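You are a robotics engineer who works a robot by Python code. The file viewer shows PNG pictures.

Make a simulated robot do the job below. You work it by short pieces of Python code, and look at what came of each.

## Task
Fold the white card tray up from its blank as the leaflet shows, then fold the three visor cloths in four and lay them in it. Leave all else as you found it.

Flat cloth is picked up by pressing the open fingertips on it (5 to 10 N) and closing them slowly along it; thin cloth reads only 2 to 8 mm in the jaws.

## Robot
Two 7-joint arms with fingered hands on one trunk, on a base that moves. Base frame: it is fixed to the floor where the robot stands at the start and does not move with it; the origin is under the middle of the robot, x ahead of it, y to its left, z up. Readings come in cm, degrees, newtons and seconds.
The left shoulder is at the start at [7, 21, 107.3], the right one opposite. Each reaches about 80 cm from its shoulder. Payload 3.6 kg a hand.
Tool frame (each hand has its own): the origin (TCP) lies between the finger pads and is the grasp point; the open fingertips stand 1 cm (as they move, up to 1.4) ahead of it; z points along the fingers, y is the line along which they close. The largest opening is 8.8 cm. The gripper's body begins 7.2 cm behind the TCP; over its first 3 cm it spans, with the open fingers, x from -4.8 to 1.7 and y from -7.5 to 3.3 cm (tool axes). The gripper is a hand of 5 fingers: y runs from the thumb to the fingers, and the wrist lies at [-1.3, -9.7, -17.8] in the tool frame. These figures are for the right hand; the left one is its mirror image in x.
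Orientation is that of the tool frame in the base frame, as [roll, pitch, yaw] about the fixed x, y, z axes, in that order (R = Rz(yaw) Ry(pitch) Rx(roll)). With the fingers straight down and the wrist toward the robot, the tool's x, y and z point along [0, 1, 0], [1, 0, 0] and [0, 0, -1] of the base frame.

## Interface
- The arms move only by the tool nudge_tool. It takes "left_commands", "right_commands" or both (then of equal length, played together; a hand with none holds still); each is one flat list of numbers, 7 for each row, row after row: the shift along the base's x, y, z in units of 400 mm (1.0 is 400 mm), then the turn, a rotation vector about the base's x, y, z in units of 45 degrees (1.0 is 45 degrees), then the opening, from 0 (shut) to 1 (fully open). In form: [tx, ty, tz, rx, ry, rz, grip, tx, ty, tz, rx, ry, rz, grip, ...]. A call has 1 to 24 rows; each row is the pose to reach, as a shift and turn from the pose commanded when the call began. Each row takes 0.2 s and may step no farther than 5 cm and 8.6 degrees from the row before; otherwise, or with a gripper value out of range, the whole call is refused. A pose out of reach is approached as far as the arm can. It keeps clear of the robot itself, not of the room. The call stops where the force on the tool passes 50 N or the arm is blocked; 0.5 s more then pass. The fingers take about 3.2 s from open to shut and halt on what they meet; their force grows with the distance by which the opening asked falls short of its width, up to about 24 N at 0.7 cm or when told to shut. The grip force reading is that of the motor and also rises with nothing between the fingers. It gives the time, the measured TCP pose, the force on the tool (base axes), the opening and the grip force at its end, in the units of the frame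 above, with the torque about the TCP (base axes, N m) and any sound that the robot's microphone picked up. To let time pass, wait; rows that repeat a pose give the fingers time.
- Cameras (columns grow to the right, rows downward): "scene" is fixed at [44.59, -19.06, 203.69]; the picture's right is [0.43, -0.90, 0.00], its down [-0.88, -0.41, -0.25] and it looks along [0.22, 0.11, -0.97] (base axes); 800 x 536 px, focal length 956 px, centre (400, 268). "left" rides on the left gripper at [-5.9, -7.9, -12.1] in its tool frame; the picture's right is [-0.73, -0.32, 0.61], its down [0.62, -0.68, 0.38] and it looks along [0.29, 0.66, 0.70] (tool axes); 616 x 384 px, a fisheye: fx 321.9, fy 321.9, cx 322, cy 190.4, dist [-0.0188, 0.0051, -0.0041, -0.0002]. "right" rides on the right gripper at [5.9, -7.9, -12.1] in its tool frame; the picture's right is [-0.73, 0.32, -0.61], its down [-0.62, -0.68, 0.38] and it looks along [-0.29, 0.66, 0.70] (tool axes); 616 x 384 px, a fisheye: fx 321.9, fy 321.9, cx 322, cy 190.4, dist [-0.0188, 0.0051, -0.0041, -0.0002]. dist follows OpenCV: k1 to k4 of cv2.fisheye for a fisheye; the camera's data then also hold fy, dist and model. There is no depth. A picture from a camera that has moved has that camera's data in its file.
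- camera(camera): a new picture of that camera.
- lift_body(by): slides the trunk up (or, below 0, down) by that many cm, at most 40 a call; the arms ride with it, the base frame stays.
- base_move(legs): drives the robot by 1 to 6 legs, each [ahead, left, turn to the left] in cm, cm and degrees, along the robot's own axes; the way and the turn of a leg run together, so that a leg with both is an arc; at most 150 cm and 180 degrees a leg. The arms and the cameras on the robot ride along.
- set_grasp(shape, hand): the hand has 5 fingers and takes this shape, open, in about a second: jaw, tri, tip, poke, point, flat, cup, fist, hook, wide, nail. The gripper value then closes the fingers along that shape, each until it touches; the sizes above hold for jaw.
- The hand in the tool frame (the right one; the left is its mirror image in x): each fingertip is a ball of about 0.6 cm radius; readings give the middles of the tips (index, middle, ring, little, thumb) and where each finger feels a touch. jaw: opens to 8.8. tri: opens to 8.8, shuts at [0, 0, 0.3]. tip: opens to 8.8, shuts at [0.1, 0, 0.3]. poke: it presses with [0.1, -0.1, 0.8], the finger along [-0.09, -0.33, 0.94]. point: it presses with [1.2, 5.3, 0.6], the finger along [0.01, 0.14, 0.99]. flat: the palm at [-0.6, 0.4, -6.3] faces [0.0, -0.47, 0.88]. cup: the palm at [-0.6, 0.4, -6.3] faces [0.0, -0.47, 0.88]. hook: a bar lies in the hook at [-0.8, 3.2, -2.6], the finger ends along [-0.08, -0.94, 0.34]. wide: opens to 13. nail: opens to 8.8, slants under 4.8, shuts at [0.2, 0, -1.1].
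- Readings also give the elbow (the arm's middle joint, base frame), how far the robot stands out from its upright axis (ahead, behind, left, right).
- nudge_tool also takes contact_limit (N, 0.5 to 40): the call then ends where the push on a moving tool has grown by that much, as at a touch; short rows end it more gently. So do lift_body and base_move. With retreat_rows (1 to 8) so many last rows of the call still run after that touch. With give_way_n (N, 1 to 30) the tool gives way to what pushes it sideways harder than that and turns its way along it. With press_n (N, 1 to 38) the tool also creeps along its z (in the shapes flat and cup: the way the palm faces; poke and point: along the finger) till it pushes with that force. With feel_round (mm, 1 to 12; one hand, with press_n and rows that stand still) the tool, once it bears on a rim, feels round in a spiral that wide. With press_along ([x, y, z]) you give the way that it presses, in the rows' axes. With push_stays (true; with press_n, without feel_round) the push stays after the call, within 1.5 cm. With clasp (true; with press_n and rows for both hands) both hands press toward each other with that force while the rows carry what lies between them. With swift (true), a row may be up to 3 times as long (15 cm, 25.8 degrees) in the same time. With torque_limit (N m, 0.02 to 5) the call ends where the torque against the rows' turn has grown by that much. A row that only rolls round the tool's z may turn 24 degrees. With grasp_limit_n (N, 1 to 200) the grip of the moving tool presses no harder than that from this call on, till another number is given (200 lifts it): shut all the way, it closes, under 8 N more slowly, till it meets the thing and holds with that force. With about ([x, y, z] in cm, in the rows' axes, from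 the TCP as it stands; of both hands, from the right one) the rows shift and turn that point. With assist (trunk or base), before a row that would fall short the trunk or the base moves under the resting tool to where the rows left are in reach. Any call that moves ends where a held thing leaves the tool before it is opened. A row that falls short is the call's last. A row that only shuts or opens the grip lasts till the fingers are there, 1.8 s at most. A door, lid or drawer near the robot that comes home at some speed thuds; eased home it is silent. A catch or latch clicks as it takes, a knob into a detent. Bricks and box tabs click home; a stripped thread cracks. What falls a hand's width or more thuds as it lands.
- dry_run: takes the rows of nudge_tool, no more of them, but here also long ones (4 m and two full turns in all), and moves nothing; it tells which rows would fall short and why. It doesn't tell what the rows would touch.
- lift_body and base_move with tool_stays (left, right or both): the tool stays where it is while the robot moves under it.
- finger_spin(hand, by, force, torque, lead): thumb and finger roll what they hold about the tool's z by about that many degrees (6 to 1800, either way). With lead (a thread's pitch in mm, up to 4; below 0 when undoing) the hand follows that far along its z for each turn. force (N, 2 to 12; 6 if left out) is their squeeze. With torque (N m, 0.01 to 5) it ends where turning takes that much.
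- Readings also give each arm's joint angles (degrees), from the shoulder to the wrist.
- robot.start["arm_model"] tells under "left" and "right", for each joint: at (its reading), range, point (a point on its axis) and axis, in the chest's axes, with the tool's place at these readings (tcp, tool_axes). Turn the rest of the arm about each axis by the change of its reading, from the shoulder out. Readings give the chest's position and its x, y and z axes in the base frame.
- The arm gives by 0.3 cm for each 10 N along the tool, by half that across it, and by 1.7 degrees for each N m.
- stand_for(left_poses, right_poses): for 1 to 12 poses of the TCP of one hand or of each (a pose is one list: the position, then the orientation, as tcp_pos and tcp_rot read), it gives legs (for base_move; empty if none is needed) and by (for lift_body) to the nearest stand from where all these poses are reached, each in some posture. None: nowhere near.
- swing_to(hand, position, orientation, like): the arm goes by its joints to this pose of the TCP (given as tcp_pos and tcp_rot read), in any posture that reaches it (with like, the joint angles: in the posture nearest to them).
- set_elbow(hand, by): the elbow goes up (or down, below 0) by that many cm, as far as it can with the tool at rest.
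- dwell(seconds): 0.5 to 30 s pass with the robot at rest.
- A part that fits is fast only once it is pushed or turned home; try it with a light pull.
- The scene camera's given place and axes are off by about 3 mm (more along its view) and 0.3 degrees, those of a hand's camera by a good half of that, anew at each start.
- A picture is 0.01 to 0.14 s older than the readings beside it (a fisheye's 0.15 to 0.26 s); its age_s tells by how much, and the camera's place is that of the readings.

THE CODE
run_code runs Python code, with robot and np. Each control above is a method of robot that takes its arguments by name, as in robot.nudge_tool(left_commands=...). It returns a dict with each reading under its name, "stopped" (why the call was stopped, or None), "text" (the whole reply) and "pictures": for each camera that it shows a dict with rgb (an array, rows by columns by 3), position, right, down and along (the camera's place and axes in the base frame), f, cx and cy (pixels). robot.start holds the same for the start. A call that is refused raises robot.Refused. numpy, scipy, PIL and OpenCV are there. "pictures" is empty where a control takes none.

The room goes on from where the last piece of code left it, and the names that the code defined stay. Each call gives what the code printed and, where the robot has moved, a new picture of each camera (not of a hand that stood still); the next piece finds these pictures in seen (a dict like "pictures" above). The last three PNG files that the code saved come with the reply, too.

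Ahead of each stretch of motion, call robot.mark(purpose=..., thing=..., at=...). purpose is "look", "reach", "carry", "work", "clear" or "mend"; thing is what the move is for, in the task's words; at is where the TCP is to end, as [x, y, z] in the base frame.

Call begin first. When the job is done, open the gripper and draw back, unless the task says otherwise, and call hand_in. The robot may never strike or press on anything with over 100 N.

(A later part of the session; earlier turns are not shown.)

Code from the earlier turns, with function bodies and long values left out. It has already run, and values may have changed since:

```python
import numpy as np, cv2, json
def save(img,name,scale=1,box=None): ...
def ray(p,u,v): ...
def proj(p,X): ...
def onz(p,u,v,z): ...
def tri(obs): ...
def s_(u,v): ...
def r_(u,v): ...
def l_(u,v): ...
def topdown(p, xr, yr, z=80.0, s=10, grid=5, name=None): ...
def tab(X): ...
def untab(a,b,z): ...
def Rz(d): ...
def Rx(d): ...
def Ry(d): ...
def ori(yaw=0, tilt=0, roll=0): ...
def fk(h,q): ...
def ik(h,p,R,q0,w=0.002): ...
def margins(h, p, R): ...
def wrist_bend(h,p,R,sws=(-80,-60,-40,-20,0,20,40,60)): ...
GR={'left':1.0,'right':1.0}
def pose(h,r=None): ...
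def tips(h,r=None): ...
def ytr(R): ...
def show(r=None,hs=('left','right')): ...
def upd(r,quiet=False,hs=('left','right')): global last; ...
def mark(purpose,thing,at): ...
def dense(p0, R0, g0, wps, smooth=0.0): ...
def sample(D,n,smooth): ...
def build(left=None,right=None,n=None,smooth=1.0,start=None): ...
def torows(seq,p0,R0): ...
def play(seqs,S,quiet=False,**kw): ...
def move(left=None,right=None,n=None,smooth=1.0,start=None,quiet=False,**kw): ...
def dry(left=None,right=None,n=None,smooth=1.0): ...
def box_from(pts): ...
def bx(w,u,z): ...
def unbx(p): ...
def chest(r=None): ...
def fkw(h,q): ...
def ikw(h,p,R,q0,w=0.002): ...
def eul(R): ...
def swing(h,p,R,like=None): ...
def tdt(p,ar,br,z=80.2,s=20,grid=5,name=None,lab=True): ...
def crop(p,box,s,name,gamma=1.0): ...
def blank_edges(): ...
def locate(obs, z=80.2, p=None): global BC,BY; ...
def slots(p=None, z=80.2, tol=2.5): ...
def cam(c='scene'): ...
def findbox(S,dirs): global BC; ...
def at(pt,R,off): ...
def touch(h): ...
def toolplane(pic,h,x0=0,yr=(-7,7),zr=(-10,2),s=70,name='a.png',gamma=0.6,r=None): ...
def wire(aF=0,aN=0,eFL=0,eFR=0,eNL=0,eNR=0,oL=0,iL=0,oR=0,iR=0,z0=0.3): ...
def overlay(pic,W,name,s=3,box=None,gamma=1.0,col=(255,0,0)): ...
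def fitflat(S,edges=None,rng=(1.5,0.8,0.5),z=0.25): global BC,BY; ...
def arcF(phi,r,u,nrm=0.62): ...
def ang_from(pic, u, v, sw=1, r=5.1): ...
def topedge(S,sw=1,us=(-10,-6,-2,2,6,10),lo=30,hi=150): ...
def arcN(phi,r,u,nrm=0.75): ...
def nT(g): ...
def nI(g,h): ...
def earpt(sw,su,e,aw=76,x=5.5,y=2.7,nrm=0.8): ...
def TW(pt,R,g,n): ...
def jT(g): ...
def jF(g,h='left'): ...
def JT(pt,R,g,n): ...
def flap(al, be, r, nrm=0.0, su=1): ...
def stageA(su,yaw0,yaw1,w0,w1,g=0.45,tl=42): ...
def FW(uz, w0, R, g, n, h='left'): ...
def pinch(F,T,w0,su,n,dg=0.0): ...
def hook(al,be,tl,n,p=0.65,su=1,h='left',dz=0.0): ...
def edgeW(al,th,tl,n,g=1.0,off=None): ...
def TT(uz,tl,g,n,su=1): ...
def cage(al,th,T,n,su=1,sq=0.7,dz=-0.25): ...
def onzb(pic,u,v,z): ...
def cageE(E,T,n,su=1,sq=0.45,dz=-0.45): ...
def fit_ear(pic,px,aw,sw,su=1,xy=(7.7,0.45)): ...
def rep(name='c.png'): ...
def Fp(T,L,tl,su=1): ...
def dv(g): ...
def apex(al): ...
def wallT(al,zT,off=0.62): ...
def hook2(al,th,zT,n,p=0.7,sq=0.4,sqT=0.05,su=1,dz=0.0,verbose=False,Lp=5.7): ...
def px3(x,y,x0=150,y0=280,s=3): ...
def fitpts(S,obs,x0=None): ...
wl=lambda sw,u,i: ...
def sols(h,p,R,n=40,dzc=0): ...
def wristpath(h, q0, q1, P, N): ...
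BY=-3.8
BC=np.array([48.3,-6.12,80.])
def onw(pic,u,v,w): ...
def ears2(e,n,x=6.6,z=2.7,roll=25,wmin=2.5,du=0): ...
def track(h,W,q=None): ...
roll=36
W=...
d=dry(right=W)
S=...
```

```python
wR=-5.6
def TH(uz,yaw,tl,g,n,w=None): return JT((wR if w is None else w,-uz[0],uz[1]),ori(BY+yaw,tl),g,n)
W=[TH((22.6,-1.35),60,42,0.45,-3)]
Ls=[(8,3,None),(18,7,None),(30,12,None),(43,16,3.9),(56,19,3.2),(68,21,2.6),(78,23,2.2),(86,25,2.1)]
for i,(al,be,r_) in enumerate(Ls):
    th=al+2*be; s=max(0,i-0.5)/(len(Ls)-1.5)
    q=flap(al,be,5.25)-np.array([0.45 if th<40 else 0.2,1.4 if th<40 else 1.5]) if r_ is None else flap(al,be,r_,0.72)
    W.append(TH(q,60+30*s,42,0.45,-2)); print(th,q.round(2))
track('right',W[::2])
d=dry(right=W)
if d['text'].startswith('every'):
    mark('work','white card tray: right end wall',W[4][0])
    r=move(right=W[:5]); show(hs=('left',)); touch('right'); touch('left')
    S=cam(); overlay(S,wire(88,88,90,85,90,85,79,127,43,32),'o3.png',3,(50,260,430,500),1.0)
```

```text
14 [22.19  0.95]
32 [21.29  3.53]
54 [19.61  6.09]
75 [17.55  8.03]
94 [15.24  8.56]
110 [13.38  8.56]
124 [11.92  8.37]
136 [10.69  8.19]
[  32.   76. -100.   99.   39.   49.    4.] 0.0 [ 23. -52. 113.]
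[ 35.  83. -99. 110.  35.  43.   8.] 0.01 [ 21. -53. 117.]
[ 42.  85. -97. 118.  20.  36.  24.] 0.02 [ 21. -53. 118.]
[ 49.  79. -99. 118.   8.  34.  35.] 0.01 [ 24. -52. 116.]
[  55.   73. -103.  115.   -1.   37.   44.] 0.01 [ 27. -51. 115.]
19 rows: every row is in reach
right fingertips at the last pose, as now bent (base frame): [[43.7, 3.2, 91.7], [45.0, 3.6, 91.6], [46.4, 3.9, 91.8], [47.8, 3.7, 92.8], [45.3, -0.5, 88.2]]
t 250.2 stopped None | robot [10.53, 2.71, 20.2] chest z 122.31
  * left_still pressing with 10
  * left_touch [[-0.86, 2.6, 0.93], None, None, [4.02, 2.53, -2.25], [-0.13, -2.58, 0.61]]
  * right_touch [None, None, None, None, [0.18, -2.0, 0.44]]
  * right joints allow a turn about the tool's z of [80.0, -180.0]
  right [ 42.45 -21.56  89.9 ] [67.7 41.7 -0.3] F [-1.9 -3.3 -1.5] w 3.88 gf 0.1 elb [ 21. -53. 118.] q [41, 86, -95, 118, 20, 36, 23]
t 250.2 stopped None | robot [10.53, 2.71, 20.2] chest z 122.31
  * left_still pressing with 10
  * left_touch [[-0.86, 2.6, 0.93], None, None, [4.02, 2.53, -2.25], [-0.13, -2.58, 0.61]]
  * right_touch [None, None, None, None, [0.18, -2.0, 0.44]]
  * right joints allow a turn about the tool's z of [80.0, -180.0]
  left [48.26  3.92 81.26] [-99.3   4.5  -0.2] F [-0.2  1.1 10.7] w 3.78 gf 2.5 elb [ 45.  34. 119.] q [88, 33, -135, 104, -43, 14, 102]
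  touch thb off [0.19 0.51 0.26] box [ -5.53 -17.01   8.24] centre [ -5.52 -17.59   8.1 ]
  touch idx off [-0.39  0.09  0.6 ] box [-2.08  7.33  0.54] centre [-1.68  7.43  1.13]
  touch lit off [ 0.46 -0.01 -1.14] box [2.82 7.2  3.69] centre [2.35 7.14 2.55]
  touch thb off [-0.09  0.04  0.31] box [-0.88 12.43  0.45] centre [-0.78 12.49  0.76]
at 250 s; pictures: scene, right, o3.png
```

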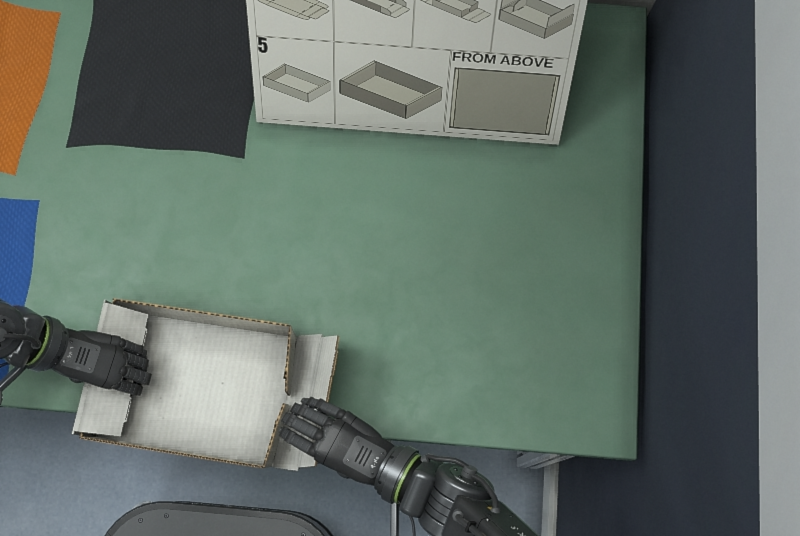

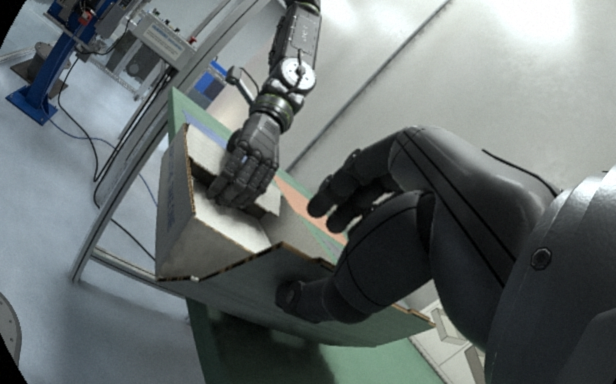

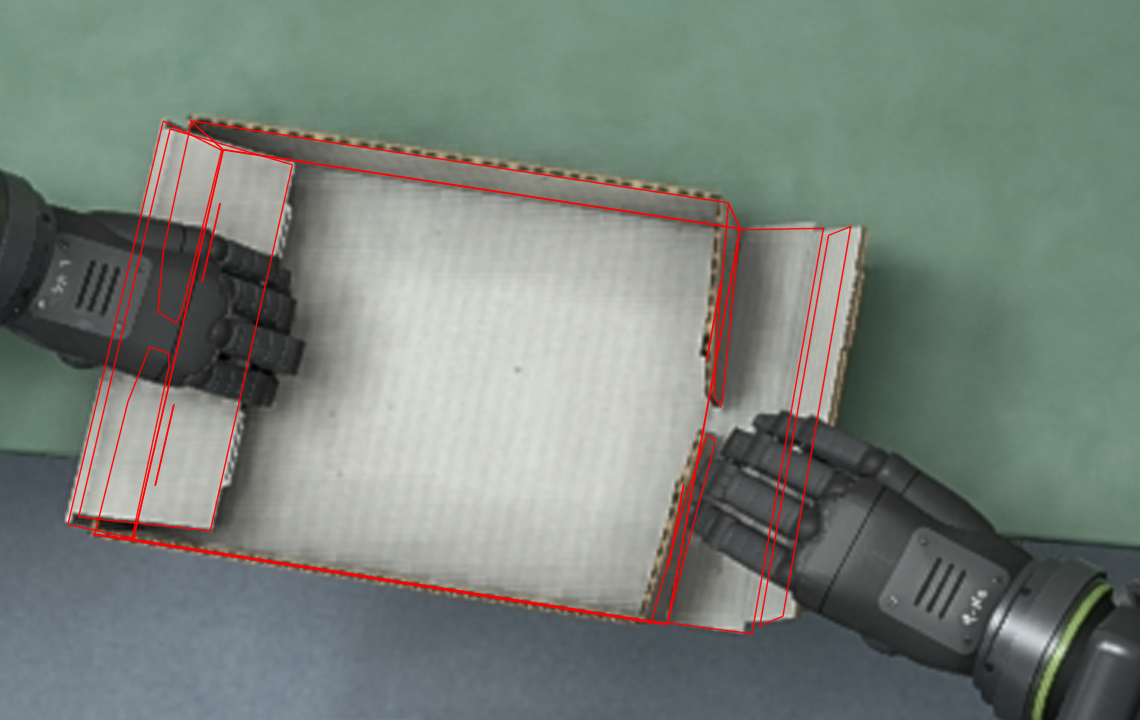

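```python
mark('work','white card tray: right end wall',W[-1][0])
r=move(right=W[5:]); show(hs=('left',)); touch('right'); touch('left')
S=cam(); overlay(S,wire(88,88,90,88,90,88,79,127,86,50),'o3.png',3,(50,260,430,500),1.0)
print(np.round([unbx(t) for t in tips('right')],2))
```

```text
t 252.4 stopped None | robot [10.54, 2.71, 20.2] chest z 122.33
  * left_still pressing with 10
  * left_touch [[-0.72, 2.98, -2.27], None, None, [3.93, 2.62, -2.19], [-0.14, -2.5, 0.51]]
  * right_touch [None, None, None, None, [-0.06, -3.15, 0.97]]
  * right joints allow a turn about the tool's z of [40.0, -190.0]
  right [ 42.31 -14.61  90.29] [85.8 41.9  0.1] F [-1.6 -7.3  3.9] w 4.06 gf 0.2 elb [ 27. -51. 115.] q [54, 73, -102, 116, -2, 36, 45]
t 252.4 stopped None | robot [10.54, 2.71, 20.2] chest z 122.33
  * left_still pressing with 10
  * left_touch [[-0.72, 2.98, -2.27], None, None, [3.93, 2.62, -2.19], [-0.14, -2.5, 0.51]]
  * right_touch [None, None, None, None, [-0.06, -3.15, 0.97]]
  * right joints allow a turn about the tool's z of [40.0, -190.0]
  left [48.26  3.96 81.16] [-99.4   3.8  -0.1] F [0.1 1.  9. ] w 3.84 gf 5.0 elb [ 45.  34. 119.] q [88, 32, -136, 105, -44, 14, 102]
  touch thb off [ 0.   -0.32  0.76] box [ -5.56 -10.69   7.46] centre [ -5.56 -10.96   8.24]
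  touch idx off [-0.2   0.57 -2.54] box [-1.96  7.21  3.62] centre [-1.73  7.59  1.05]
  touch lit off [ 0.37  0.08 -1.08] box [2.7  7.12 3.51] centre [2.33 7.17 2.43]
  touch thb off [-0.12  0.07  0.3 ] box [-0.89 12.41  0.49] centre [-0.77 12.49  0.78]
[[ -6.15  -6.82  11.87]
 [ -4.72  -6.91  11.65]
 [ -3.31  -7.05  11.87]
 [ -1.99  -7.63  12.87]
 [ -5.56 -10.96   8.24]]
at 253 s; pictures: scene, right, o3.png
```

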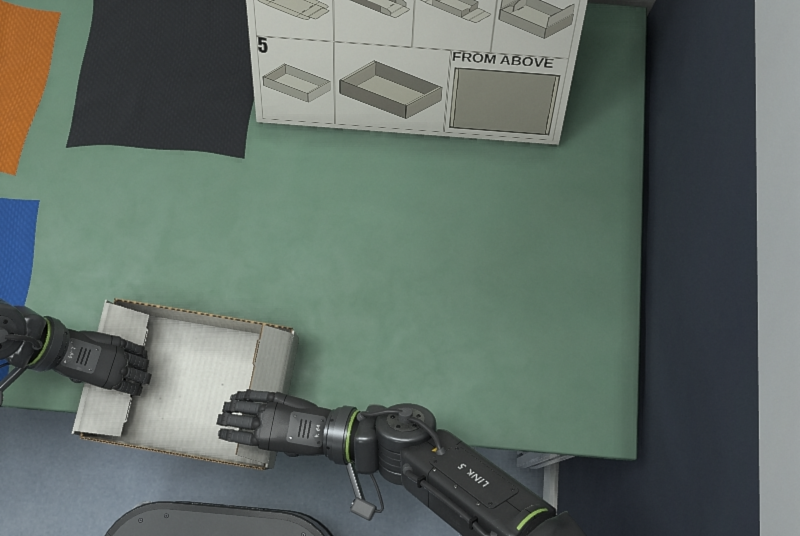

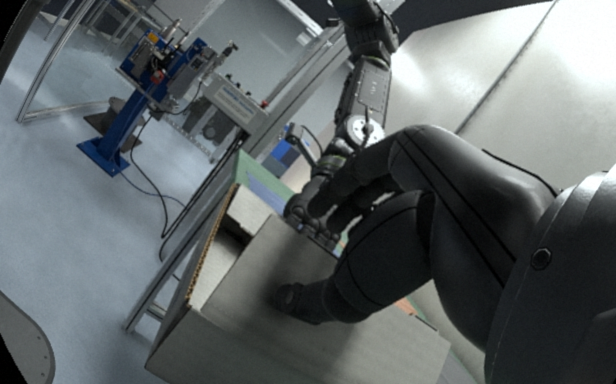

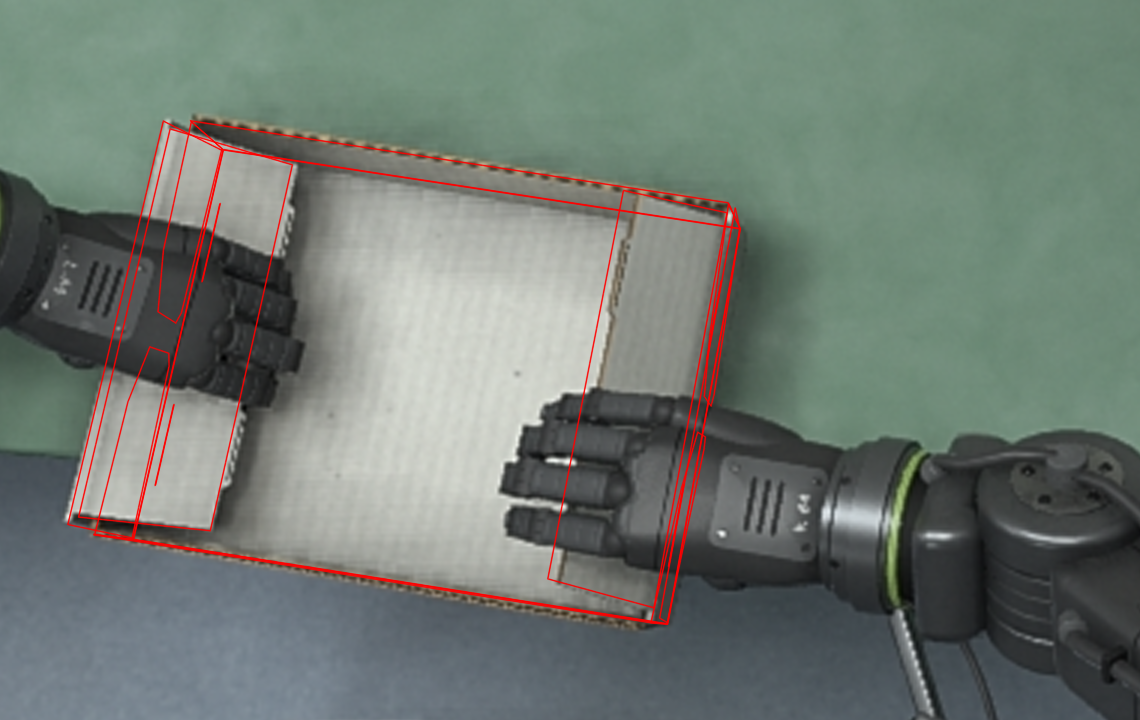

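```python
def face(th,r,n,al=90):
    be=np.interp(th-al,[0,40,70,110,150,180],[0,20,38,62,80,90]); K=apex(al)+0.62*dv(al+be)
    return K+r*dv(th)+n*dv(th-90)
def PR(F,T,n,w,su=-1,dg=0): return pinch(np.array(F)*[su,1],np.array(T)*[su,1],w,su,n,dg)
def PT(T,L,tl,n,w,su=-1): return PR(np.array(T)+L*dv(180-tl),T,n,w,su)
W=[PT(face(143,1.9,0.7),4.7,42,-2,wR),PT(face(156,1.9,0.65),3.4,40,-3,wR),PT(face(158,1.9,0.65),2.45,33,-2,wR),PR(face(162,4.05,0.7),face(162,1.6,1.3),-4,wR)]
for w in W: print(unbx(w[0]).round(2),ytr(w[1]),round(w[2],2))
d=dry(right=W)
if d['text'].startswith('every'):
    mark('work','white card tray: right inner wall',W[-1][0])
    r=move(right=W); show(hs=('left',)); touch('right'); touch('left')
    S=cam(); overlay(S,wire(88,88,90,88,90,88,79,127,90,72),'o3.png',3,(50,260,430,500),1.0)
    print(np.round([unbx(t) for t in tips('right')],2))
```

```text
[-5.6  -8.6   9.68] [86. 42.  0.] 0.39
[-5.6  -8.59  8.83] [86. 40.  0.] 0.24
[-5.6  -8.78  8.36] [86. 33.  0.] 0.13
[-5.6  -8.79  8.23] [86.   4.2  0. ] 0.14
11 rows: every row is in reach
right fingertips at the last pose, as now bent (base frame): [[43.4, 4.0, 88.1], [44.8, 4.3, 88.1], [46.1, 4.8, 88.3], [47.3, 5.2, 89.4], [45.4, -0.9, 87.6]]
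t 256.0 stopped stopped in row 9 (right hand): the held thing left the tool; the commanded pose is now the measured one | robot [10.53, 2.71, 20.2] chest z 122.27
  * left_still pressing with 10
  * left_touch [[-0.75, 2.77, -2.12], None, None, [4.03, 2.68, -2.17], [-0.23, -2.73, 0.76]]
  * right_touch [[0.81, 1.27, 0.97], [-0.78, 1.44, 0.98], None, None, [0.36, -0.93, 0.91]]
  * right joints allow a turn about the tool's z of [80.0, -210.0]
  * stopped in row 9 (right hand) the held thing left the tool; the commanded pose is now the measured one
  right [ 42.39 -14.07  88.33] [85.9 26.1  0.3] F [-1.1 -1.5  2.6] w 1.61 gf 2.5 elb [ 27. -51. 114.] q [50, 72, -93, 122, -42, 25, 85]
t 256.0 stopped stopped in row 9 (right hand): the held thing left the tool; the commanded pose is now the measured one | robot [10.53, 2.71, 20.2] chest z 122.27
  * left_still pressing with 10
  * left_touch [[-0.75, 2.77, -2.12], None, None, [4.03, 2.68, -2.17], [-0.23, -2.73, 0.76]]
  * right_touch [[0.81, 1.27, 0.97], [-0.78, 1.44, 0.98], None, None, [0.36, -0.93, 0.91]]
  * right joints allow a turn about the tool's z of [80.0, -210.0]
  * stopped in row 9 (right hand) the held thing left the tool; the commanded pose is now the measured one
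  left [48.26  3.97 81.19] [-99.4   3.8  -0.1] F [-0.5  0.5 11. ] w 3.88 gf 3.3 elb [ 45.  34. 119.] q [88, 32, -136, 105, -43, 14, 102]
  touch idx off [ 0.3  -0.07  0.66] box [-6.38 -6.89  8.02] centre [-6.08 -7.12  8.64]
  touch mid off [ 0.13 -0.2   0.56] box [-4.79 -6.73  8.08] centre [-4.66 -6.8   8.67]
  touch thb off [ 0.26 -0.17  0.84] box [-5.94 -8.89  7.11] centre [-5.67 -9.11  7.93]
  touch idx off [-0.18  0.29 -2.37] box [-1.97  7.42  3.49] centre [-1.78  7.53  1.11]
  touch lit off [ 0.5  -0.06 -1.02] box [2.8  7.06 3.53] centre [2.29 6.98 2.51]
  touch thb off [-0.17 -0.02  0.63] box [-0.96 12.64  0.25] centre [-0.79 12.65  0.88]
[[-6.08 -7.12  8.64]
 [-4.66 -6.8   8.67]
 [-3.26 -7.47  8.77]
 [-2.1  -7.76  9.81]
 [-5.67 -9.11  7.93]]
at 256 s; pictures: scene, right, o3.png
```

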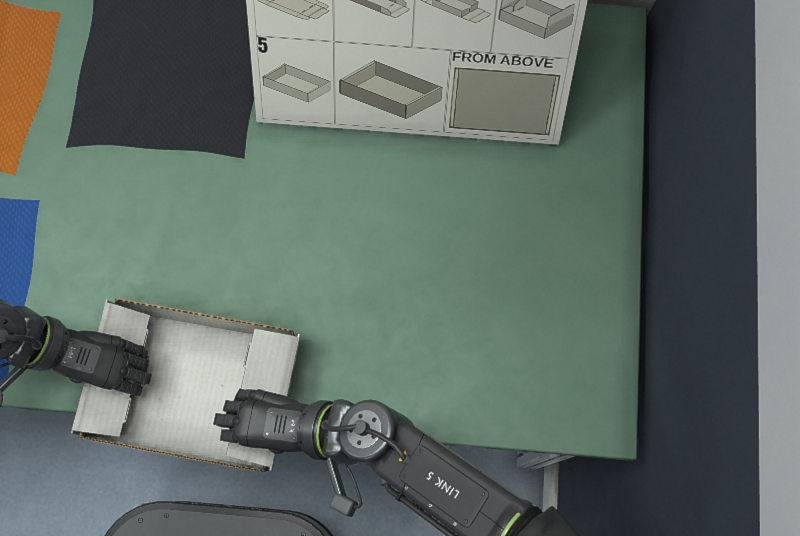

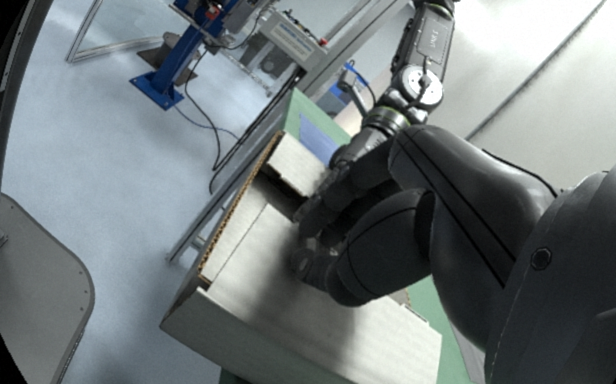

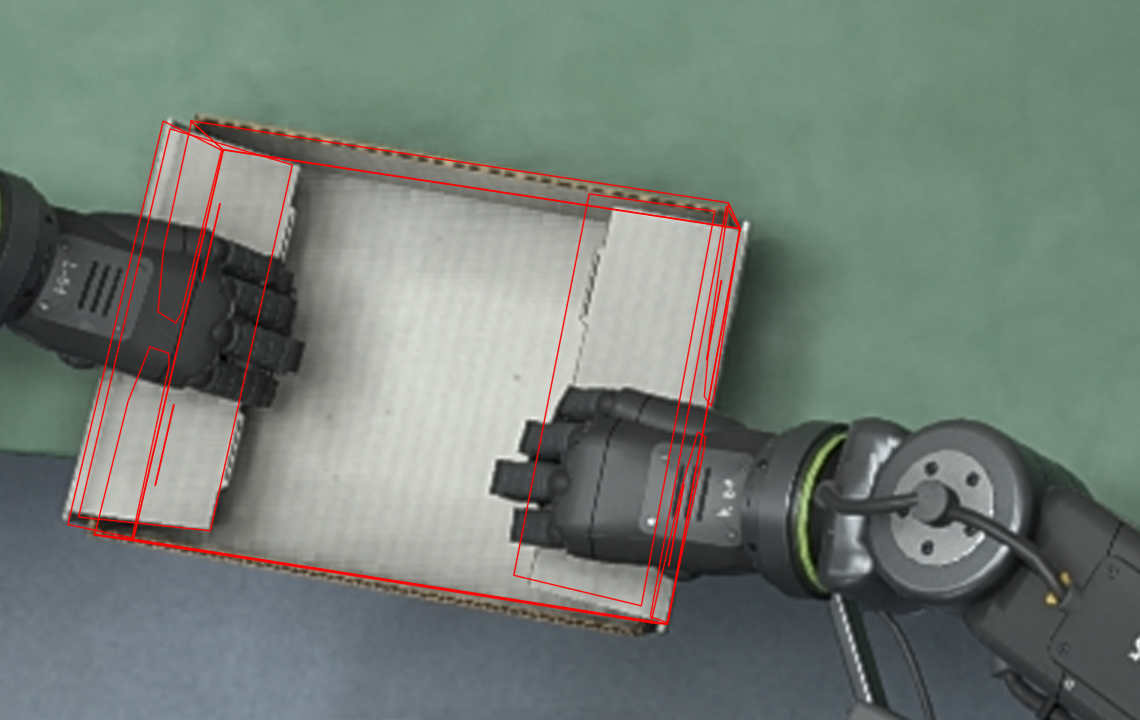

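```python
GR['right']=0.15
def fs(th,r,n=0.78,al=87): return apex(al)+r*dv(th)+n*dv(th-90)
W=[PR(fs(160,4.45),(10.5,7.65),-4,-5.5),PR(fs(167,4.4),(12.0,7.25),-4,-4.9),PR(fs(174,4.4),(13.0,6.7),-3,-4.3),PR(fs(189,4.4,al=88),(12.85,4.5),-3,-3.5),PR(fs(203,4.4,al=90),(12.3,3.3),-3,-2.8)]
for w in W: print(unbx(w[0]).round(2),ytr(w[1]),round(w[2],2))
d=dry(right=W)
if d['text'].startswith('every'):
    mark('work','white card tray: right inner wall',W[-1][0])
    r=move(right=W); show(hs=('left',)); touch('right'); touch('left')
    S=cam(); overlay(S,wire(88,88,90,88,90,88,79,127,90,113),'o3.png',3,(50,260,430,500),1.0)
    print(np.round([unbx(t) for t in tips('right')],2))
```

```text
[-5.5  -9.23  8.05] [86.   5.5  0. ] 0.15
[-4.9  -9.87  7.6 ] [86.   1.9  0. ] 0.34
[ -4.3  -10.27   7.07] [86.   1.9  0. ] 0.48
[ -3.5  -10.12   5.39] [86.  12.4  0. ] 0.51
[-2.8  -9.81  4.25] [86.  14.8  0. ] 0.46
17 rows: every row is in reach
right fingertips at the last pose, as now bent (base frame): [[46.8, 2.3, 84.3], [48.1, 3.0, 84.3], [49.6, 2.8, 84.5], [50.8, 3.1, 85.5], [47.8, 0.4, 83.9]]
t 257.2 stopped stopped in row 3 (right hand): the held thing left the tool; the commanded pose is now the measured one | robot [10.53, 2.71, 20.2] chest z 122.27
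  * left_still pressing with 10
  * left_touch [[-0.69, 2.8, -2.25], None, None, [4.03, 2.56, -2.21], [-0.15, -2.68, 0.7]]
  * right_touch [[0.83, 1.27, 1.01], None, None, None, None]
  * right joints allow a turn about the tool's z of [0.0, -230.0]
  * stopped in row 3 (right hand) the held thing left the tool; the commanded pose is now the measured one
  right [ 42.36 -14.55  88.18] [86.  14.4  0.2] F [-1.4 -0.8  1.3] w 1.33 gf 0.1 elb [ 29. -51. 117.] q [68, 71, -108, 127, -74, 23, 122]
t 257.2 stopped stopped in row 3 (right hand): the held thing left the tool; the commanded pose is now the measured one | robot [10.53, 2.71, 20.2] chest z 122.27
  * left_still pressing with 10
  * left_touch [[-0.69, 2.8, -2.25], None, None, [4.03, 2.56, -2.21], [-0.15, -2.68, 0.7]]
  * right_touch [[0.83, 1.27, 1.01], None, None, None, None]
  * right joints allow a turn about the tool's z of [0.0, -230.0]
  * stopped in row 3 (right hand) the held thing left the tool; the commanded pose is now the measured one
  left [48.26  3.97 81.16] [-99.5   3.8  -0.1] F [-0.9  0.9 10. ] w 3.88 gf 4.4 elb [ 45.  34. 119.] q [88, 32, -136, 105, -44, 14, 102]
  touch idx off [ 0.28 -0.04  0.59] box [-6.4  -7.46  7.52] centre [-6.12 -7.57  8.1 ]
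  touch idx off [-0.19  0.36 -2.58] box [-1.91  7.39  3.59] centre [-1.71  7.56  0.99]
  touch lit off [ 0.53  0.05 -1.06] box [2.81 7.18 3.53] centre [2.27 7.21 2.47]
  touch thb off [-0.09  0.03  0.57] box [-0.88 12.59  0.28] centre [-0.78 12.65  0.85]
[[ -6.12  -7.57   8.1 ]
 [ -4.63  -7.6    8.15]
 [ -3.25  -7.73   8.46]
 [ -2.06  -7.69   9.5 ]
 [ -5.65 -10.15   7.63]]
at 257 s; pictures: scene, right, o3.png
```

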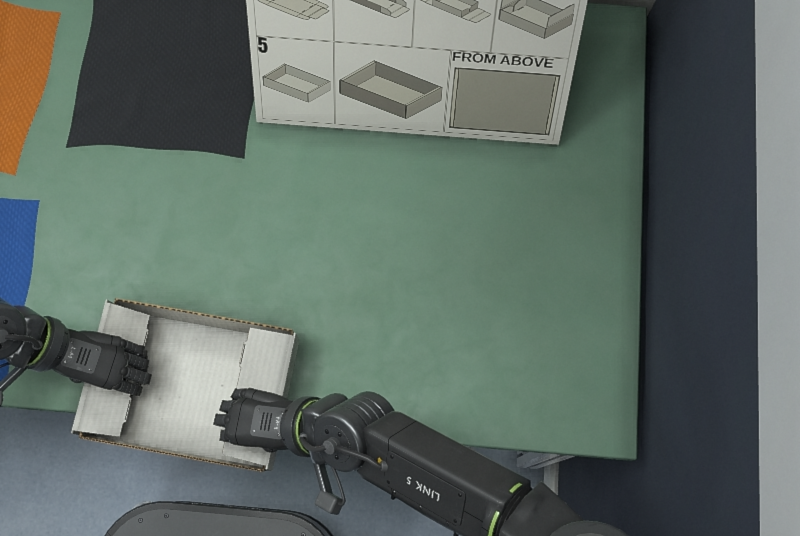

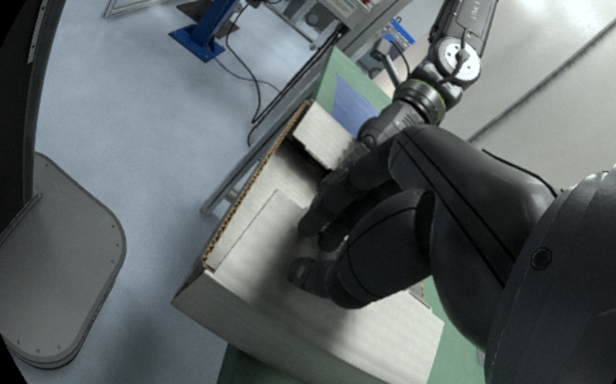

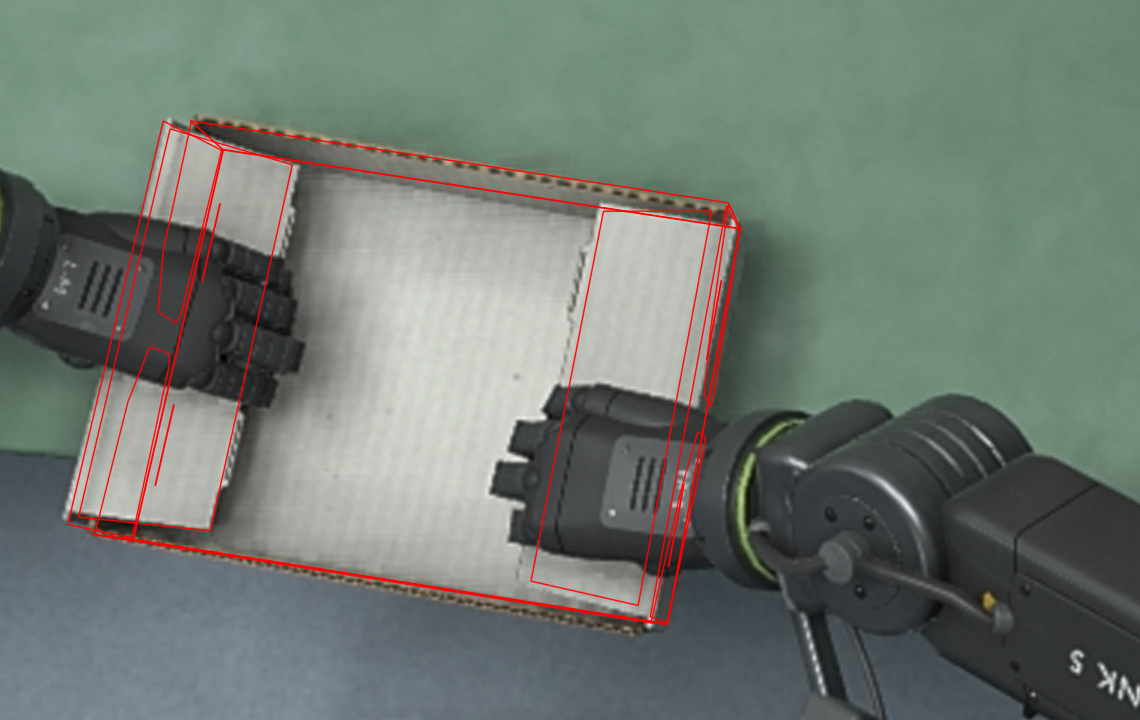

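```python
GR['right']=0.15
W=[PR(fs(165,4.4,al=89),(11.2,7.45),-3,-5.3),PR(fs(174,4.4,al=89),(12.9,6.8),-5,-4.4),PR(fs(189,4.4,al=89),(12.8,4.5),-3,-3.5),PR(fs(203,4.4,al=90),(12.3,3.3),-3,-2.8)]
Wend=[PR(face(225,3.8,0.7),(12.2,2.9),-3,-2.5),PR(face(245,3.7,0.62),(12.15,2.5),-3,-2.5),PR(face(260,3.7,0.6),(12.15,2.2),-2,-2.5),PR(face(272,3.7,0.6),(12.1,2.1),-2,-2.5)]
for w in W+Wend: print(unbx(w[0]).round(2),ytr(w[1]),round(w[2],2))
track('right',W+Wend)
d0=dry(right=W+Wend); d=dry(right=W)
if d['text'].startswith('every'):
    mark('work','white card tray: right inner wall',W[-1][0])
    r=move(right=W); show(hs=('left',)); touch('right'); touch('left')
    S=cam(); overlay(S,wire(88,88,90,88,90,88,79,127,90,113),'o3.png',3,(50,260,430,500),1.0)
    print(np.round([unbx(t) for t in tips('right')],2))
```

```text
[-5.3  -9.4   7.78] [86.   1.4  0. ] 0.26
[ -4.4  -10.12   7.12] [86.   0.9  0. ] 0.49
[ -3.5  -10.04   5.39] [86.  12.3  0. ] 0.51
[-2.8  -9.81  4.25] [86.  14.8  0. ] 0.46
[ -2.5  -10.03   3.54] [86.   9.4  0. ] 0.37
[ -2.5  -10.49   2.85] [86.   2.5  0. ] 0.23
[ -2.5  -10.91   2.45] [86.  -1.2  0. ] 0.13
[ -2.5  -11.25   2.29] [86.  -5.8  0. ] 0.04
[  70.   67. -106.  130. -101.   34.  152.] 0.04 [ 32. -50. 117.]
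[  70.   66. -106.  128.  -99.   34.  149.] 0.0 [ 32. -50. 117.]
[ 58.  68. -98. 120. -73.  27. 117.] 0.05 [ 30. -50. 115.]
[ 54.  67. -95. 116. -65.  27. 108.] 0.01 [ 30. -50. 113.]
[ 58.  65. -99. 117. -78.  27. 121.] 0.02 [ 31. -49. 114.]
[  60.   63. -100.  118.  -93.   31.  137.] 0.02 [ 32. -49. 114.]
[  61.   62. -101.  118.  -99.   34.  143.] 0.01 [ 32. -48. 114.]
[  62.   61. -101.  119. -105.   39.  150.] 0.01 [ 33. -48. 114.]
24 rows: every row is in reach
right fingertips at the last pose, as now bent (base frame): [[47.6, 1.0, 81.8], [48.9, 1.4, 81.9], [50.2, 1.8, 82.2], [51.3, 2.4, 83.2], [48.8, -1.3, 82.3]]
14 rows: every row is in reach
right fingertips at the last pose, as now bent (base frame): [[46.8, 2.4, 84.2], [48.2, 2.7, 84.3], [49.5, 3.1, 84.6], [50.7, 3.3, 85.6], [48.0, 0.0, 83.8]]
t 260.5 stopped None | robot [10.53, 2.71, 20.2] chest z 122.27
  * left_still pressing with 10
  * left_touch [[-0.69, 2.82, -2.31], None, None, [3.83, 2.4, -2.36], [-0.18, -2.66, 0.56]]
  * right_touch [None, [-1.08, 2.53, 0.91], None, None, [0.16, -2.01, 0.3]]
  * right joints allow a turn about the tool's z of [10.0, -240.0]
  right [ 45.   -15.75  84.48] [86.  14.6  0.1] F [-3.  -3.7  5.4] w 4.03 gf 1.6 elb [ 30. -50. 115.] q [61, 67, -103, 117, -62, 24, 106]
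t 260.5 stopped None | robot [10.53, 2.71, 20.2] chest z 122.27
  * left_still pressing with 10
  * left_touch [[-0.69, 2.82, -2.31], None, None, [3.83, 2.4, -2.36], [-0.18, -2.66, 0.56]]
  * right_touch [None, [-1.08, 2.53, 0.91], None, None, [0.16, -2.01, 0.3]]
  * right joints allow a turn about the tool's z of [10.0, -240.0]
  left [48.27  3.97 81.18] [-99.2   3.9  -0.2] F [0.1 0.7 9.6] w 3.88 gf 4.6 elb [ 45.  34. 119.] q [88, 32, -136, 105, -43, 14, 102]
  touch mid off [-0.19 -0.11  0.74] box [-1.77 -7.27  4.24] centre [-1.96 -7.35  4.98]
  touch thb off [0.12 0.47 0.09] box [ -3.01 -11.81   3.68] centre [ -2.89 -12.29   3.65]
  touch idx off [-0.22  0.3  -2.68] box [-1.89  7.37  3.68] centre [-1.67  7.47  0.98]
  touch lit off [ 0.3  -0.01 -1.26] box [2.65 7.39 3.68] centre [2.34 7.32 2.43]
  touch thb off [-0.12  0.05  0.43] box [-0.92 12.58  0.44] centre [-0.79 12.65  0.87]
[[ -3.36  -7.26   4.86]
 [ -1.96  -7.35   4.98]
 [ -0.49  -7.63   5.14]
 [  0.78  -7.68   6.07]
 [ -2.89 -12.29   3.65]]
at 261 s; pictures: scene, right, o3.png
```

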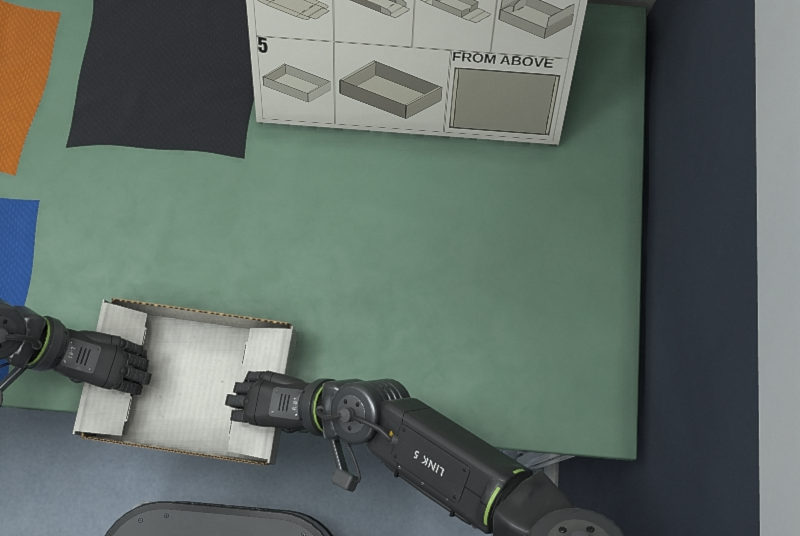

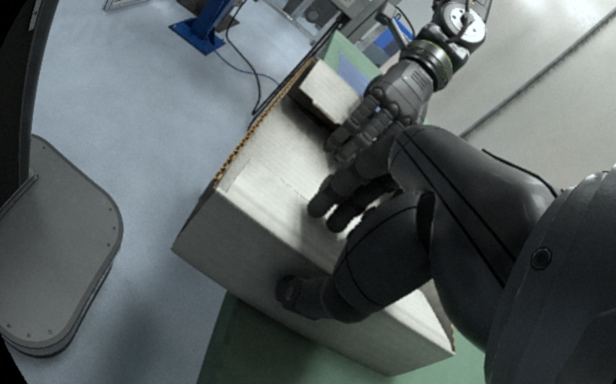

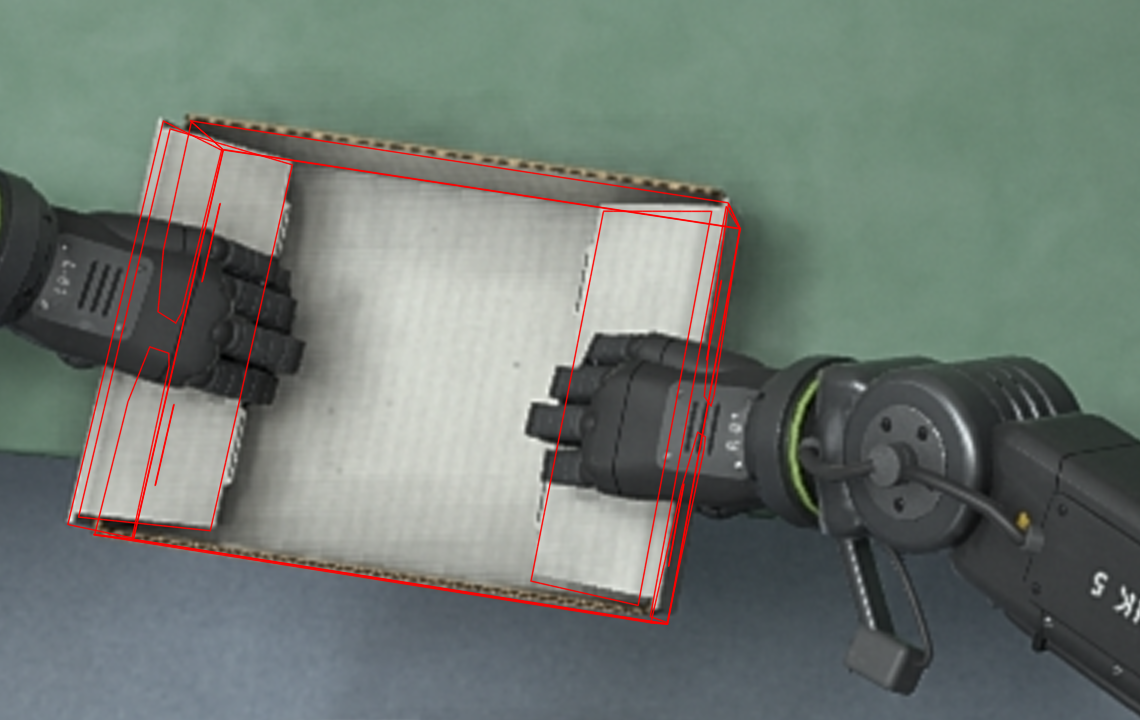

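```python
W=[PR(face(222,3.8,0.68),(12.1,3.1),-3,-2.6),PR(face(243,3.7,0.55),(12.0,2.7),-3,-2.6)]
mark('work','white card tray: right inner wall',W[-1][0])
r=move(right=W,contact_limit=14); show(hs=('left',)); touch('right'); touch('left')
S=cam(); overlay(S,wire(88,88,90,88,90,88,79,127,90,153),'o3.png',3,(50,260,430,500),1.0)
print(np.round([unbx(t) for t in tips('right')],2)); L=cam('left'); crop(L,(200,0,480,200),4,'l.png',0.8)
```

```text
t 262.4 stopped None | robot [10.54, 2.71, 20.2] chest z 122.28
  * left_still pressing with 10
  * left_touch [[-0.71, 2.88, -2.36], None, None, [3.94, 2.5, -2.22], [-0.27, -2.62, 0.63]]
  * right_touch [[0.46, 2.03, 0.68], [-1.05, 2.2, 0.89], [-2.32, 1.77, 0.41], None, [-0.03, -1.6, 0.24]]
  * right joints allow a turn about the tool's z of [0.0, -220.0]
  right [ 45.29 -16.03  82.92] [86.1  0.2 -0.3] F [-1.  -1.   4.6] w 3.47 gf 7.1 elb [ 35. -48. 117.] q [76, 60, -118, 120, -97, 26, 146]
t 262.4 stopped None | robot [10.54, 2.71, 20.2] chest z 122.28
  * left_still pressing with 10
  * left_touch [[-0.71, 2.88, -2.36], None, None, [3.94, 2.5, -2.22], [-0.27, -2.62, 0.63]]
  * right_touch [[0.46, 2.03, 0.68], [-1.05, 2.2, 0.89], [-2.32, 1.77, 0.41], None, [-0.03, -1.6, 0.24]]
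  * right joints allow a turn about the tool's z of [0.0, -220.0]
  left [48.27  4.01 81.16] [-99.2   3.8  -0.2] F [0.8 1.3 9.9] w 3.88 gf 5.3 elb [ 45.  34. 119.] q [88, 32, -136, 105, -43, 13, 103]
  touch idx off [-0.05 -0.28  0.36] box [-3.   -8.17  2.24] centre [-3.06 -7.89  2.61]
  touch mid off [-0.22 -0.17  0.61] box [-1.49 -8.    2.04] centre [-1.72 -7.83  2.65]
  touch ring off [-0.02 -0.48  0.38] box [-0.22 -8.43  2.53] centre [-0.25 -7.95  2.91]
  touch thb off [-0.03  0.5   0.08] box [ -2.51 -11.8    2.67] centre [ -2.54 -12.3    2.75]
  touch idx off [-0.22  0.53 -2.6 ] box [-1.92  7.36  3.71] centre [-1.68  7.69  1.08]
  touch lit off [ 0.41  0.09 -1.12] box [2.74 7.31 3.53] centre [2.33 7.36 2.4 ]
  touch thb off [-0.21  0.09  0.5 ] box [-1.02 12.59  0.36] centre [-0.8  12.69  0.85]
[[ -3.06  -7.89   2.61]
 [ -1.72  -7.83   2.65]
 [ -0.25  -7.95   2.91]
 [  1.01  -7.96   3.9 ]
 [ -2.54 -12.3    2.75]]
at 264 s; pictures: scene, right, o3.png, l.png
```

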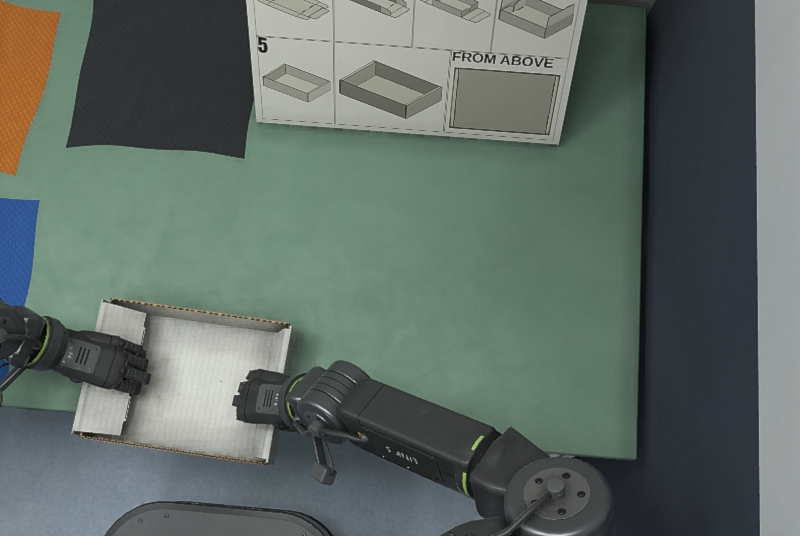

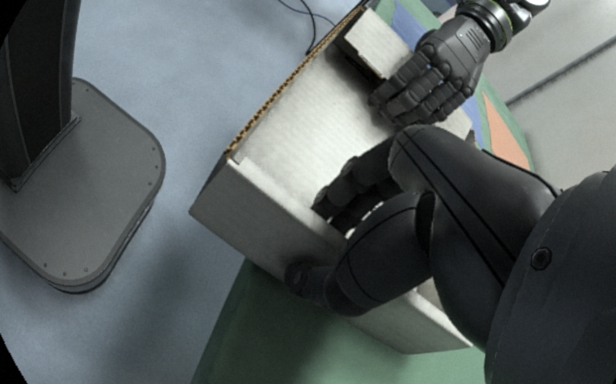

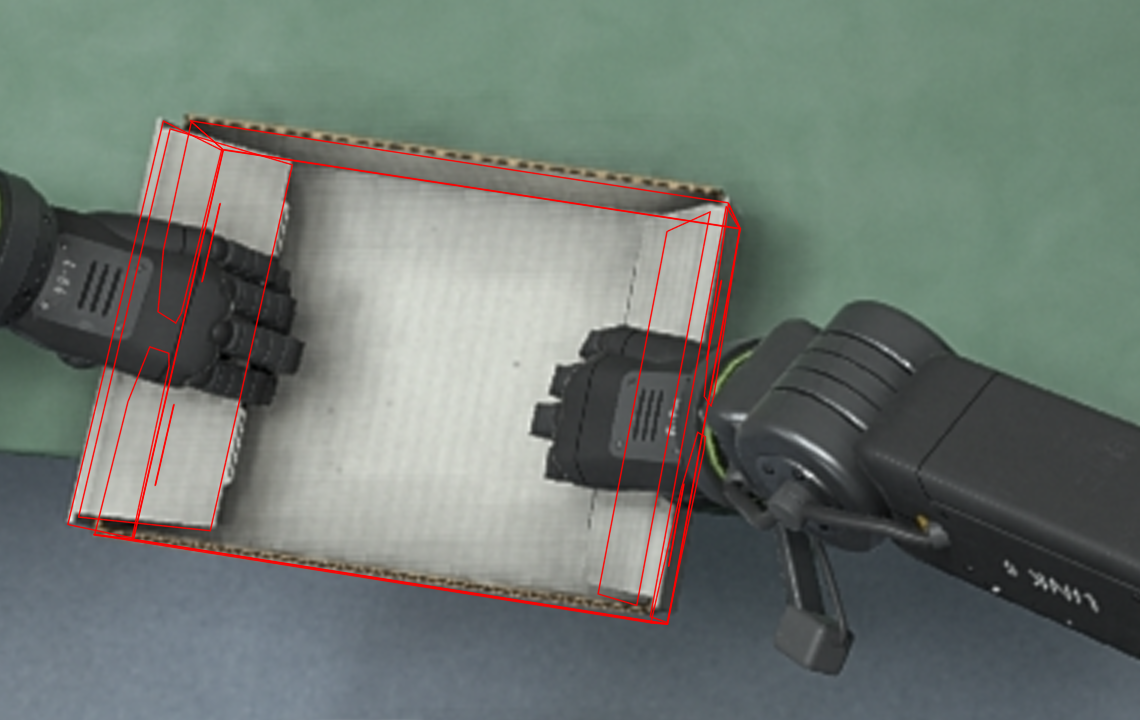

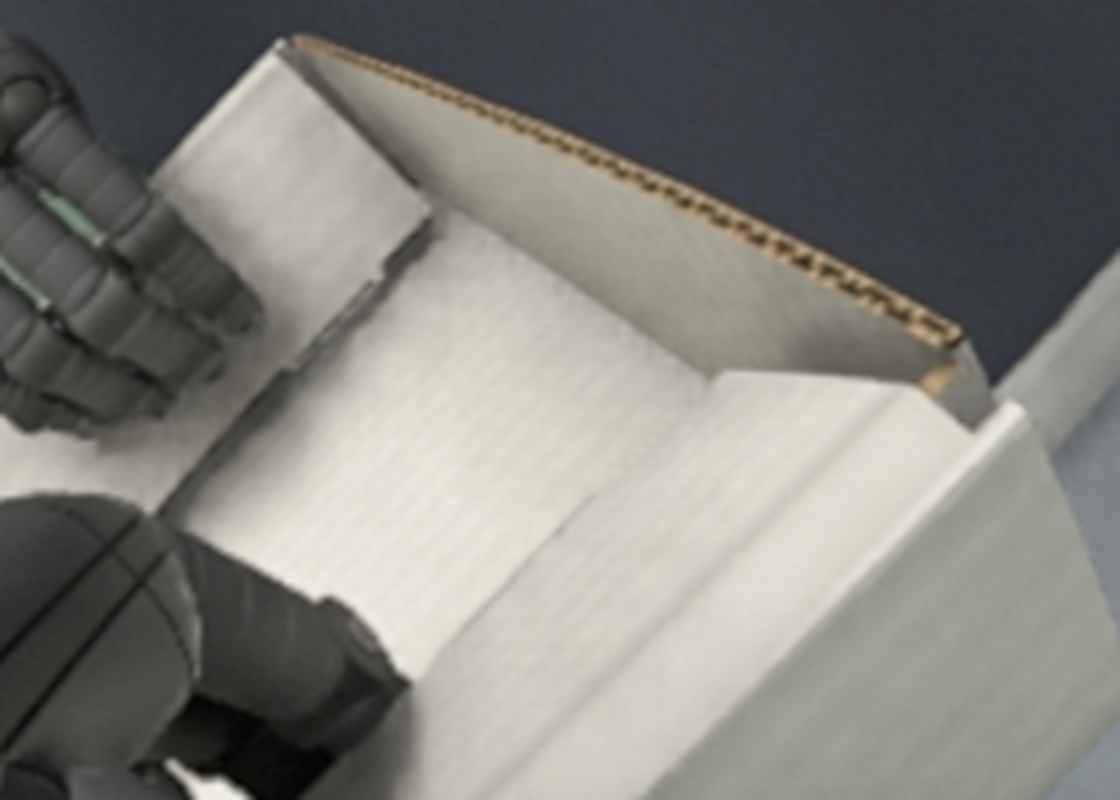

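```python
W=[PR((9.5,1.9),(12.0,2.25),-4,-2.6),PR((10.55,1.75),(11.85,1.95),-4,-2.6)]
W[-1]=(W[-1][0],W[-1][1],0.0,-4); W.append((W[-1][0],W[-1][1],0.0,-4))
for w in W: print(unbx(w[0]).round(2),ytr(w[1]),round(w[2],2))
d=dry(right=W)
mark('work','white card tray: right inner wall',W[-1][0])
r=move(right=W,contact_limit=20); show(hs=('left',)); touch('right'); touch('left')
print([l for l in r['text'].split('\n') if 'sound' in l or 'click' in l or 'hear' in l])
S=cam(); overlay(S,wire(88,88,90,88,90,88,79,127,90,180),'o3.png',3,(50,260,430,500),1.0)
print(np.round([unbx(t) for t in tips('right')],2)); L=cam('left'); crop(L,(200,0,400,150),6,'l.png',0.8)
```

```text
[ -2.6  -10.71   2.35] [86. -8.  0.] 0.14
[ -2.6  -11.16   2.13] [86.  -8.7  0. ] 0.0
[ -2.6  -11.16   2.13] [86.  -8.7  0. ] 0.0
12 rows: every row is in reach
right fingertips at the last pose, as now bent (base frame): [[47.4, 1.2, 81.6], [48.7, 1.7, 81.5], [50.1, 2.0, 81.9], [51.2, 2.9, 82.7], [48.6, -1.5, 82.1]]
t 267.4 stopped None | robot [10.53, 2.71, 20.2] chest z 122.31
  * left_mean force [-0.09, 0.74, 9.38]
  * left_still pressing with 10
  * left_touch [[-0.77, 2.78, -2.32], None, None, [3.88, 2.45, -2.32], [-0.22, -2.77, 0.77]]
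  * right_mean force [-1.36, 5.45, 18.29]
  * right_touch [[0.45, 1.33, 0.48], [-1.03, 1.52, 0.76], [-2.53, 1.29, 0.34], None, [0.08, -1.0, 0.12]]
  * right joints allow a turn about the tool's z of [10.0, -200.0]
  right [ 45.22 -16.55  82.73] [86.1 -7.6 -0.4] F [ 0.9  5.6 18. ] w 2.14 gf 24.0 elb [ 36. -47. 117.] q [76, 57, -118, 121, -108, 34, 158]
t 267.4 stopped None | robot [10.53, 2.71, 20.2] chest z 122.31
  * left_mean force [-0.09, 0.74, 9.38]
  * left_still pressing with 10
  * left_touch [[-0.77, 2.78, -2.32], None, None, [3.88, 2.45, -2.32], [-0.22, -2.77, 0.77]]
  * right_mean force [-1.36, 5.45, 18.29]
  * right_touch [[0.45, 1.33, 0.48], [-1.03, 1.52, 0.76], [-2.53, 1.29, 0.34], None, [0.08, -1.0, 0.12]]
  * right joints allow a turn about the tool's z of [10.0, -200.0]
  left [48.25  4.04 81.21] [-99.3   3.9  -0.2] F [0.2 0.2 9.4] w 3.78 gf 2.6 elb [ 45.  34. 119.] q [88, 32, -136, 105, -43, 14, 103]
  touch idx off [ 0.03 -0.19  0.22] box [-3.02 -9.47  2.08] centre [-3.   -9.26  2.27]
  touch mid off [-0.13 -0.09  0.55] box [-1.54 -9.32  1.78] centre [-1.68 -9.15  2.32]
  touch ring off [-0.24 -0.18  0.52] box [-0.04 -9.48  2.24] centre [-0.29 -9.24  2.73]
  touch thb off [ 0.05  0.39 -0.08] box [ -2.65 -11.73   2.74] centre [ -2.6  -12.13   2.72]
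  touch idx off [-0.26  0.24 -2.61] box [-2.    7.49  3.72] centre [-1.74  7.53  1.1 ]
  touch lit off [ 0.25 -0.05 -1.32] box [2.66 7.39 3.68] centre [2.39 7.28 2.37]
  touch thb off [-0.17 -0.03  0.54] box [-0.98 12.75  0.25] centre [-0.8  12.74  0.79]
[]
[[ -3.    -9.26   2.27]
 [ -1.68  -9.15   2.32]
 [ -0.29  -9.24   2.73]
 [  1.1   -9.12   3.47]
 [ -2.6  -12.13   2.72]]
at 267 s; pictures: scene, right, o3.png, l.png
```

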